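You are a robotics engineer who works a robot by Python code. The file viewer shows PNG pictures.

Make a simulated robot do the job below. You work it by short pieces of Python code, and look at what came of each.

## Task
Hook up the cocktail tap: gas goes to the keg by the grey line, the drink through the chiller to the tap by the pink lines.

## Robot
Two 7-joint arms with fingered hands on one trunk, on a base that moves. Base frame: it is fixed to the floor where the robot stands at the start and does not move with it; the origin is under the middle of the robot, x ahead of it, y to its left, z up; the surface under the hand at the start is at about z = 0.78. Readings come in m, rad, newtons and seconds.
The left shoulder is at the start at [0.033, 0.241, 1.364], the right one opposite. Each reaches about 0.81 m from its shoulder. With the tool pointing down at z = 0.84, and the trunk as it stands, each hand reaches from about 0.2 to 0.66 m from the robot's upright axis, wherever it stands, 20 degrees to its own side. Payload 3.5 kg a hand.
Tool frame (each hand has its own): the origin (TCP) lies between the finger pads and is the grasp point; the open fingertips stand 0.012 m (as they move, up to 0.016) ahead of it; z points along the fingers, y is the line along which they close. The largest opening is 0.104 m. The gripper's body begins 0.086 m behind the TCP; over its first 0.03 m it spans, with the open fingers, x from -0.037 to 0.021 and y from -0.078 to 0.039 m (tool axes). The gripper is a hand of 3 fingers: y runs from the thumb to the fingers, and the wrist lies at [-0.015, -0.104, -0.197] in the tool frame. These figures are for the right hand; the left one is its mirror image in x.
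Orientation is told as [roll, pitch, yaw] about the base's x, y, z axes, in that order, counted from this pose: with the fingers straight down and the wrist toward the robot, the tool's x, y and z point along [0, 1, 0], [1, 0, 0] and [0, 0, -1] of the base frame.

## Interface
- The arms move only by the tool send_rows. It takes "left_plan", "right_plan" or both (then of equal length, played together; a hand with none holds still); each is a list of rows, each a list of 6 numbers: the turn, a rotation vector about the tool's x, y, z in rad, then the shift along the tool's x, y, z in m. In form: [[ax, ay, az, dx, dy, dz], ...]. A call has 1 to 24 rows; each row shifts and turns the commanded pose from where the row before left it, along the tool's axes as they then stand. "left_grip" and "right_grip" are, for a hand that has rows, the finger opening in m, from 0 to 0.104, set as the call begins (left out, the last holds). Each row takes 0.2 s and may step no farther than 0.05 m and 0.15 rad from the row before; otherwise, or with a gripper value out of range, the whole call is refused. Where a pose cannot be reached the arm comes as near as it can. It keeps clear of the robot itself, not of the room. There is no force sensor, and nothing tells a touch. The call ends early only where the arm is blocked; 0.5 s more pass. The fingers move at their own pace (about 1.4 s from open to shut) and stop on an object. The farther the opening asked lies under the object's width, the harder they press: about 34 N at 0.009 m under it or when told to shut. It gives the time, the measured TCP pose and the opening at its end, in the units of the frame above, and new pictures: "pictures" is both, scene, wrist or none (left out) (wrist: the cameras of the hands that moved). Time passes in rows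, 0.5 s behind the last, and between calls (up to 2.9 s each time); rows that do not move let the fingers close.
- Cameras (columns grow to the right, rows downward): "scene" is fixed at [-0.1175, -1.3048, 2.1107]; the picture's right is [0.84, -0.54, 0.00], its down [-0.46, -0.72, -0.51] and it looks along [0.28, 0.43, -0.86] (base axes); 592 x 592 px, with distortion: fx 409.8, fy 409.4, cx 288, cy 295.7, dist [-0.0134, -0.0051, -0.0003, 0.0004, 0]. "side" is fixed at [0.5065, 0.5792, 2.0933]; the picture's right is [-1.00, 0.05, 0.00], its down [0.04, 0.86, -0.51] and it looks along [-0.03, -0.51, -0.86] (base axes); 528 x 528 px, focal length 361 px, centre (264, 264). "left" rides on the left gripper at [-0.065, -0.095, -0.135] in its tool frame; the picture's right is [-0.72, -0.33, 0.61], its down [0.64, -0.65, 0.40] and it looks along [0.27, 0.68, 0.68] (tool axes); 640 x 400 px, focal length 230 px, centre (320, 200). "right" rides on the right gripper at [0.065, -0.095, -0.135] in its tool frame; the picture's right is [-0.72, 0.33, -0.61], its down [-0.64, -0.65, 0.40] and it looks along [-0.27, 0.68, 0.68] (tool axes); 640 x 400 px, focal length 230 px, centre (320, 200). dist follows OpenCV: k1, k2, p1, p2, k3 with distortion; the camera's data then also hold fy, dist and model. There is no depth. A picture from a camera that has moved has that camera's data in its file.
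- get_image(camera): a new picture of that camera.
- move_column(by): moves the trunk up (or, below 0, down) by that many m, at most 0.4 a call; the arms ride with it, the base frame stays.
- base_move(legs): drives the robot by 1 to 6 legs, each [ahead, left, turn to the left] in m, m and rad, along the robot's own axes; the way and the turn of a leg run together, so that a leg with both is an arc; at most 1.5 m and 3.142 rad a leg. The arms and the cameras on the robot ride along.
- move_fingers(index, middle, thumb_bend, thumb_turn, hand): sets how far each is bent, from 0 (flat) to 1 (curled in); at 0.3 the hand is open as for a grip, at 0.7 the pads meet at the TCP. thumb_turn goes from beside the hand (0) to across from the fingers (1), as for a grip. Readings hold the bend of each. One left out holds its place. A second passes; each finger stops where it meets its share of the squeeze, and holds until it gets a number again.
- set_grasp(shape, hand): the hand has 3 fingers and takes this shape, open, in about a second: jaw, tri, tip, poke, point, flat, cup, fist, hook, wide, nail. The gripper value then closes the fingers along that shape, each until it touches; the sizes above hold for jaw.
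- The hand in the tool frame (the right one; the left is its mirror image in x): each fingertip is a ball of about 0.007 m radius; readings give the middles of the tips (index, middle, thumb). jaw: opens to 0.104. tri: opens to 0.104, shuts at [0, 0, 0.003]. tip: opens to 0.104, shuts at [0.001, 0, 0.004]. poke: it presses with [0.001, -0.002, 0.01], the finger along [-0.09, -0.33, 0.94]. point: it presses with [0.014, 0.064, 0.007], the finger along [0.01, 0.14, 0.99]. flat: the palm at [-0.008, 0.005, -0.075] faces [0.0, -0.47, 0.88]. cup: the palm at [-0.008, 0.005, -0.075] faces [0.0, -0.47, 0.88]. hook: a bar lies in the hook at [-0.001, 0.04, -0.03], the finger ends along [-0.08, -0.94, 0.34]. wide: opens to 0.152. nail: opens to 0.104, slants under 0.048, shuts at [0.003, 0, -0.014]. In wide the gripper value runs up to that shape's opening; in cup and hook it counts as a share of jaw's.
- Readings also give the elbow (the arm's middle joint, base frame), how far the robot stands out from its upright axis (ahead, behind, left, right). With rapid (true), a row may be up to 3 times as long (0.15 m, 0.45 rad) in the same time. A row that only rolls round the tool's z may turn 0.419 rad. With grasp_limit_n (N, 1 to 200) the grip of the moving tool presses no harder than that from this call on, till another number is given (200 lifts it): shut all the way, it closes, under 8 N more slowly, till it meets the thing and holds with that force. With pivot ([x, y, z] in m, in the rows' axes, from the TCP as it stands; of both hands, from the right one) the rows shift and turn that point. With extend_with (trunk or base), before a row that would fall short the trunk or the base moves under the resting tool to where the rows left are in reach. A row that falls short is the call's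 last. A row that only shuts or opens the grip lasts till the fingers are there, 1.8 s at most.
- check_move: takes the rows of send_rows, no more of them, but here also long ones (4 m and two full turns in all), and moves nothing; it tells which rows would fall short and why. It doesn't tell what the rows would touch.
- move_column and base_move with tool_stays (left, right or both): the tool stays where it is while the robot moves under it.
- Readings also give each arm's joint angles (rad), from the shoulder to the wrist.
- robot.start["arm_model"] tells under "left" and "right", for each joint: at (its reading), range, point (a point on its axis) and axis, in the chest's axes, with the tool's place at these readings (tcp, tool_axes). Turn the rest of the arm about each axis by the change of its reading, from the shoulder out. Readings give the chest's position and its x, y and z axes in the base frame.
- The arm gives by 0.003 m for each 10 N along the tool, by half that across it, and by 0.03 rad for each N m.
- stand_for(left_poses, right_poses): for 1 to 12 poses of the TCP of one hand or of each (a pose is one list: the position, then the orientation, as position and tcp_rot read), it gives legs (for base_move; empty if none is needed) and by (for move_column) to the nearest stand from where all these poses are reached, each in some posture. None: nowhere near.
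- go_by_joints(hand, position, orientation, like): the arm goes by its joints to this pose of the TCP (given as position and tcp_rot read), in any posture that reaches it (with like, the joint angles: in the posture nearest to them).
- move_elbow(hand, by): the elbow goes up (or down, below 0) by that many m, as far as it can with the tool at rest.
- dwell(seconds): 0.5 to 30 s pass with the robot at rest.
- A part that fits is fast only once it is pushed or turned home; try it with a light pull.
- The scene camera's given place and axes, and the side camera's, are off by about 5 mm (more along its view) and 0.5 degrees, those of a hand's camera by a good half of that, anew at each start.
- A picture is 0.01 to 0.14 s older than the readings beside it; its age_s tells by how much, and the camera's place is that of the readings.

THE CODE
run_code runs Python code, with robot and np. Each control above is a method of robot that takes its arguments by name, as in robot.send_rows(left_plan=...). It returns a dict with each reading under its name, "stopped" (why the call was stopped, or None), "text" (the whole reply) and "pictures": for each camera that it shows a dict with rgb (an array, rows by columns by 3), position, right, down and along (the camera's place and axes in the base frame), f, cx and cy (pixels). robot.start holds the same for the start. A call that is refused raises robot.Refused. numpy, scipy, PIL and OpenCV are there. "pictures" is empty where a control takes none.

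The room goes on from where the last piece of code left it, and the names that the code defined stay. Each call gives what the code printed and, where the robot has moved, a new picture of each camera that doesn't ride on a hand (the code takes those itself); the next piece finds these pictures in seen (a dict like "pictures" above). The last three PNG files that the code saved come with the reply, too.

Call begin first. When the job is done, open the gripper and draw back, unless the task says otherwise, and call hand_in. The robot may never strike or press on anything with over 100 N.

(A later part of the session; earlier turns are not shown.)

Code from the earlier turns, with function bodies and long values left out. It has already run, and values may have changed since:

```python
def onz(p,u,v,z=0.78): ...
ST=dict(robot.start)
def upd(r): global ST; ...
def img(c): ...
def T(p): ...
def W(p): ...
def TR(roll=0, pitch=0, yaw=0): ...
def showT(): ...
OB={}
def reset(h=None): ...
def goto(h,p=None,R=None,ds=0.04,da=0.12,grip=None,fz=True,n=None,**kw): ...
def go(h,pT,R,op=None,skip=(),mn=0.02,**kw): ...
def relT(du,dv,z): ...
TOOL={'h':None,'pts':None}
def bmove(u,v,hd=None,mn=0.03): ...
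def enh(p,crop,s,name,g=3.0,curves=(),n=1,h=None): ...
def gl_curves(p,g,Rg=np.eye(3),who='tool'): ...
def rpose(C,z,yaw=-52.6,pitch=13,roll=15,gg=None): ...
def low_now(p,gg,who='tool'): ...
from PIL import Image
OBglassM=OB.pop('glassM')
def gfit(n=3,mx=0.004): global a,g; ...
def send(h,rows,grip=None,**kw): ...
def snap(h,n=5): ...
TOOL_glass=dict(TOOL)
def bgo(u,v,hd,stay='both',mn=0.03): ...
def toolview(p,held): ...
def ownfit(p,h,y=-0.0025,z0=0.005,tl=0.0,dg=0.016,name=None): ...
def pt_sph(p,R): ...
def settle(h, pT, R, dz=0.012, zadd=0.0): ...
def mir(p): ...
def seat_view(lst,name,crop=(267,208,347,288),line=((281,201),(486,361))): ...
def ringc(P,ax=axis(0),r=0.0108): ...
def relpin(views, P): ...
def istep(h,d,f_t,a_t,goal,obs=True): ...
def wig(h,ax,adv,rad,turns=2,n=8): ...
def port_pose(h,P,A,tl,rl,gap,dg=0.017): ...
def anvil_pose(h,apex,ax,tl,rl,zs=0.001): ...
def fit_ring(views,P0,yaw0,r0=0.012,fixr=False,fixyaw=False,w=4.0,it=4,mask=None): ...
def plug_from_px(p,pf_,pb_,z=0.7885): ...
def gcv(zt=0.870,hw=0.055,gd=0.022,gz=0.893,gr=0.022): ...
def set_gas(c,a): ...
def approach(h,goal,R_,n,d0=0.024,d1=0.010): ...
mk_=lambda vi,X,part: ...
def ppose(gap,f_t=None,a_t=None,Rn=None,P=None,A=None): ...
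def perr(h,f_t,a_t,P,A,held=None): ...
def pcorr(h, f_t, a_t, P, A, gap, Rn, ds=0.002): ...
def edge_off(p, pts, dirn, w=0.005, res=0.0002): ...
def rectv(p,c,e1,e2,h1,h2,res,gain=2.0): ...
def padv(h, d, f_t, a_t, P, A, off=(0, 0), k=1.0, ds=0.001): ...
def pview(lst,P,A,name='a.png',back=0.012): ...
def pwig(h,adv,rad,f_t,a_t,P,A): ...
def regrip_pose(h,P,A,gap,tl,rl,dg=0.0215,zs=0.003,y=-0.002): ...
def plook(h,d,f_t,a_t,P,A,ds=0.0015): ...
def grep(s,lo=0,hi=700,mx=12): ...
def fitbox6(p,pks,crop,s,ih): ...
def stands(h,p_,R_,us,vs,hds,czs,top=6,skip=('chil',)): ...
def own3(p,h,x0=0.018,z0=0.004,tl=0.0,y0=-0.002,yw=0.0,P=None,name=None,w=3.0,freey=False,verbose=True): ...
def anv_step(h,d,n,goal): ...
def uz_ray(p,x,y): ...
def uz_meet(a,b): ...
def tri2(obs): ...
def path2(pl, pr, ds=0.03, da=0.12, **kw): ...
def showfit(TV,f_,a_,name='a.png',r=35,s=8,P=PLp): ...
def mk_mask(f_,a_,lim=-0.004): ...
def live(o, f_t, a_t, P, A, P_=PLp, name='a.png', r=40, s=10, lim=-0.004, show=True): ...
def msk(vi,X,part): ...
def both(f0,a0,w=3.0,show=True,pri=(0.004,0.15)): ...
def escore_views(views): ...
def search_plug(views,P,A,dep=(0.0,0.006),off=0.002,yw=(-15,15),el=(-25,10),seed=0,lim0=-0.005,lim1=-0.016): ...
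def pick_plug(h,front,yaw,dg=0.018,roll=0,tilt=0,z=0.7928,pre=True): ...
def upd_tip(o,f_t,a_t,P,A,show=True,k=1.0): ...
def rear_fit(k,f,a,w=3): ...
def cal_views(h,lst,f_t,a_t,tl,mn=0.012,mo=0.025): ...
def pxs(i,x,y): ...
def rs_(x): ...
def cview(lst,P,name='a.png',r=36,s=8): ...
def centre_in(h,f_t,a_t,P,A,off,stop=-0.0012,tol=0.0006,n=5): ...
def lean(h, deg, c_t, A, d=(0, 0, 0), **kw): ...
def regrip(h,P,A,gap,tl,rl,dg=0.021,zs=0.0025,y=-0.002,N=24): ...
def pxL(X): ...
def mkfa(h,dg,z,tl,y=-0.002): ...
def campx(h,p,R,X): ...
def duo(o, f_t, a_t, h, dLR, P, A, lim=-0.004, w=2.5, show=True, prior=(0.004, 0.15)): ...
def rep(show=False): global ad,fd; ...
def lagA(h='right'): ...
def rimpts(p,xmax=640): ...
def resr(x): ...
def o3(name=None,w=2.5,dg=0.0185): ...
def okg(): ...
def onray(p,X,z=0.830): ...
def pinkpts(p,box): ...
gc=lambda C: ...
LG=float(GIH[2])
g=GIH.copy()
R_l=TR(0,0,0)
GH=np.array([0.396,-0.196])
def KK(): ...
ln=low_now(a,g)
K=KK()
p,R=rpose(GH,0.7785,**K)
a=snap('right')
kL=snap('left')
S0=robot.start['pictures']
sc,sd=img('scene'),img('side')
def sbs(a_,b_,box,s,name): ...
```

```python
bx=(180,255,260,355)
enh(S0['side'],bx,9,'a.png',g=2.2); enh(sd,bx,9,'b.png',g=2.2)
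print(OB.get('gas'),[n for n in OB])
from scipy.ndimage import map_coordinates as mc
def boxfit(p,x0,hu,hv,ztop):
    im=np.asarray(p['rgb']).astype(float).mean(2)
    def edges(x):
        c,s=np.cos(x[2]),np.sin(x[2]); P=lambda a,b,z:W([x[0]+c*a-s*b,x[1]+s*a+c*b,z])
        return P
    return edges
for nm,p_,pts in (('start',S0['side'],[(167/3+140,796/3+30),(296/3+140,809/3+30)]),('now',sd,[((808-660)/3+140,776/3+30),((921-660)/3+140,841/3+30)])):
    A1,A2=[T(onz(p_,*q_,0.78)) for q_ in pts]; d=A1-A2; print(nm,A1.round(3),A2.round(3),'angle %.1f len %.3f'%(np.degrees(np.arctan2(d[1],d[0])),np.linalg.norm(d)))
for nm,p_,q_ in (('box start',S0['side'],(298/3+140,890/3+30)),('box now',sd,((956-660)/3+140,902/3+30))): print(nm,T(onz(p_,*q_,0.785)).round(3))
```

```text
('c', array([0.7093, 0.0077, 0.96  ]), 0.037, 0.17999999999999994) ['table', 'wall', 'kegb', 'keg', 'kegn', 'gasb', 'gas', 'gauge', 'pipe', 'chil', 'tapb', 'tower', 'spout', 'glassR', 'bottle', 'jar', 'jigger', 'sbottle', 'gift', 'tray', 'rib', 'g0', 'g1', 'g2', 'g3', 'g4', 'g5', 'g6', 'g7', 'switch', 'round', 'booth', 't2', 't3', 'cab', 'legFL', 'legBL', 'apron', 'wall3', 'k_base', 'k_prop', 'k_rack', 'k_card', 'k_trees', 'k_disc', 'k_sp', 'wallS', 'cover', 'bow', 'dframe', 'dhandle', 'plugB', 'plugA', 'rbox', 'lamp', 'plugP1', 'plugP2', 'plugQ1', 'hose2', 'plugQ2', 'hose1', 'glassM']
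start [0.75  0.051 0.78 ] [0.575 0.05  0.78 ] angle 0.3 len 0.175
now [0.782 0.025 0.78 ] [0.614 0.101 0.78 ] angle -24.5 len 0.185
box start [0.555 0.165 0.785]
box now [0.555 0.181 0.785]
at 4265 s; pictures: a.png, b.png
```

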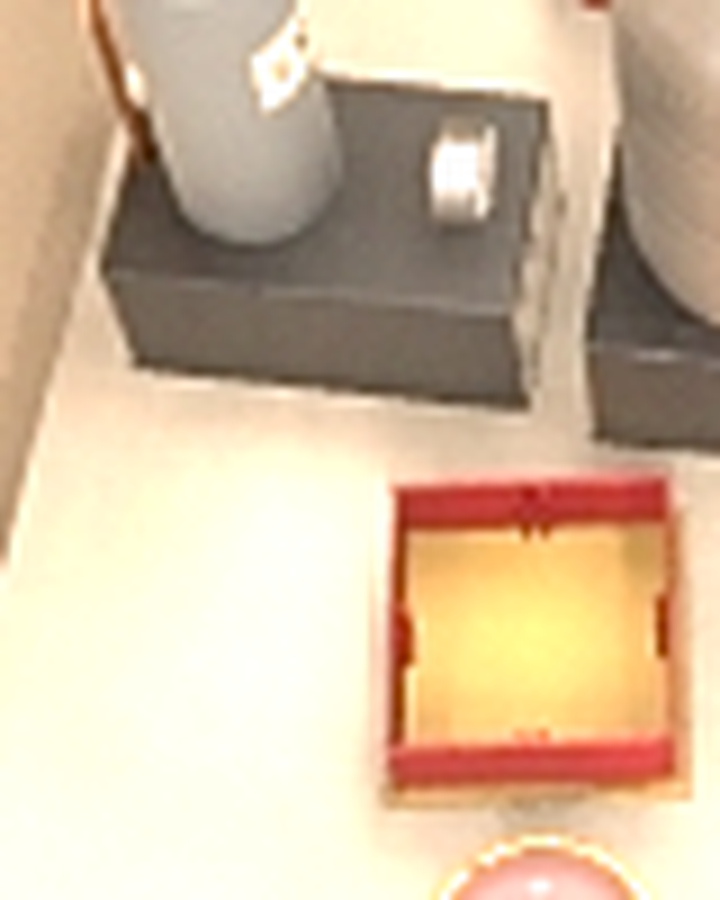

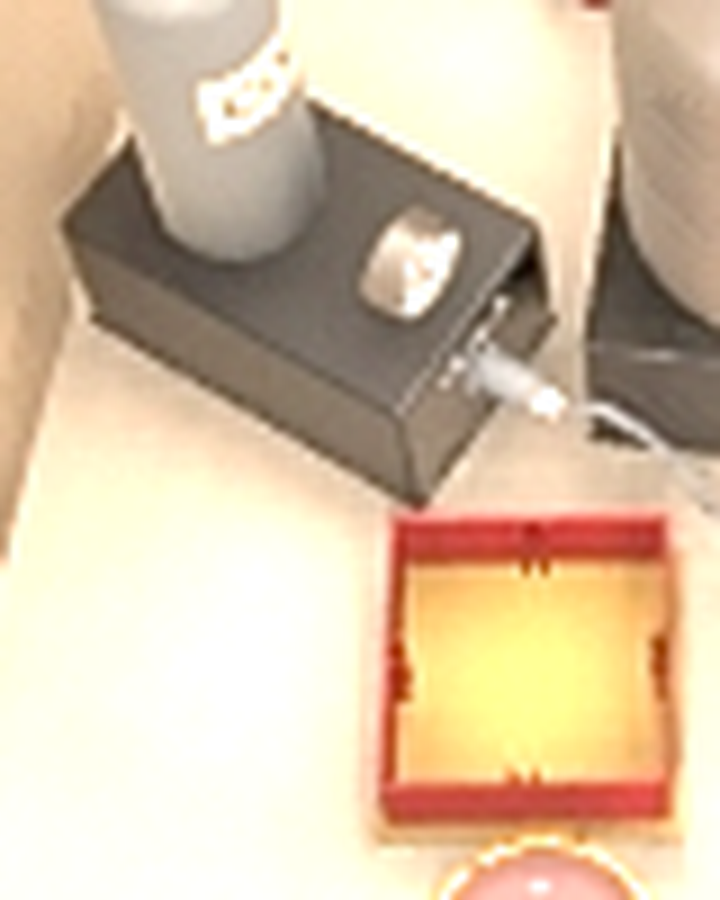

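Request:
hand_in()

```text
Handed in.
```

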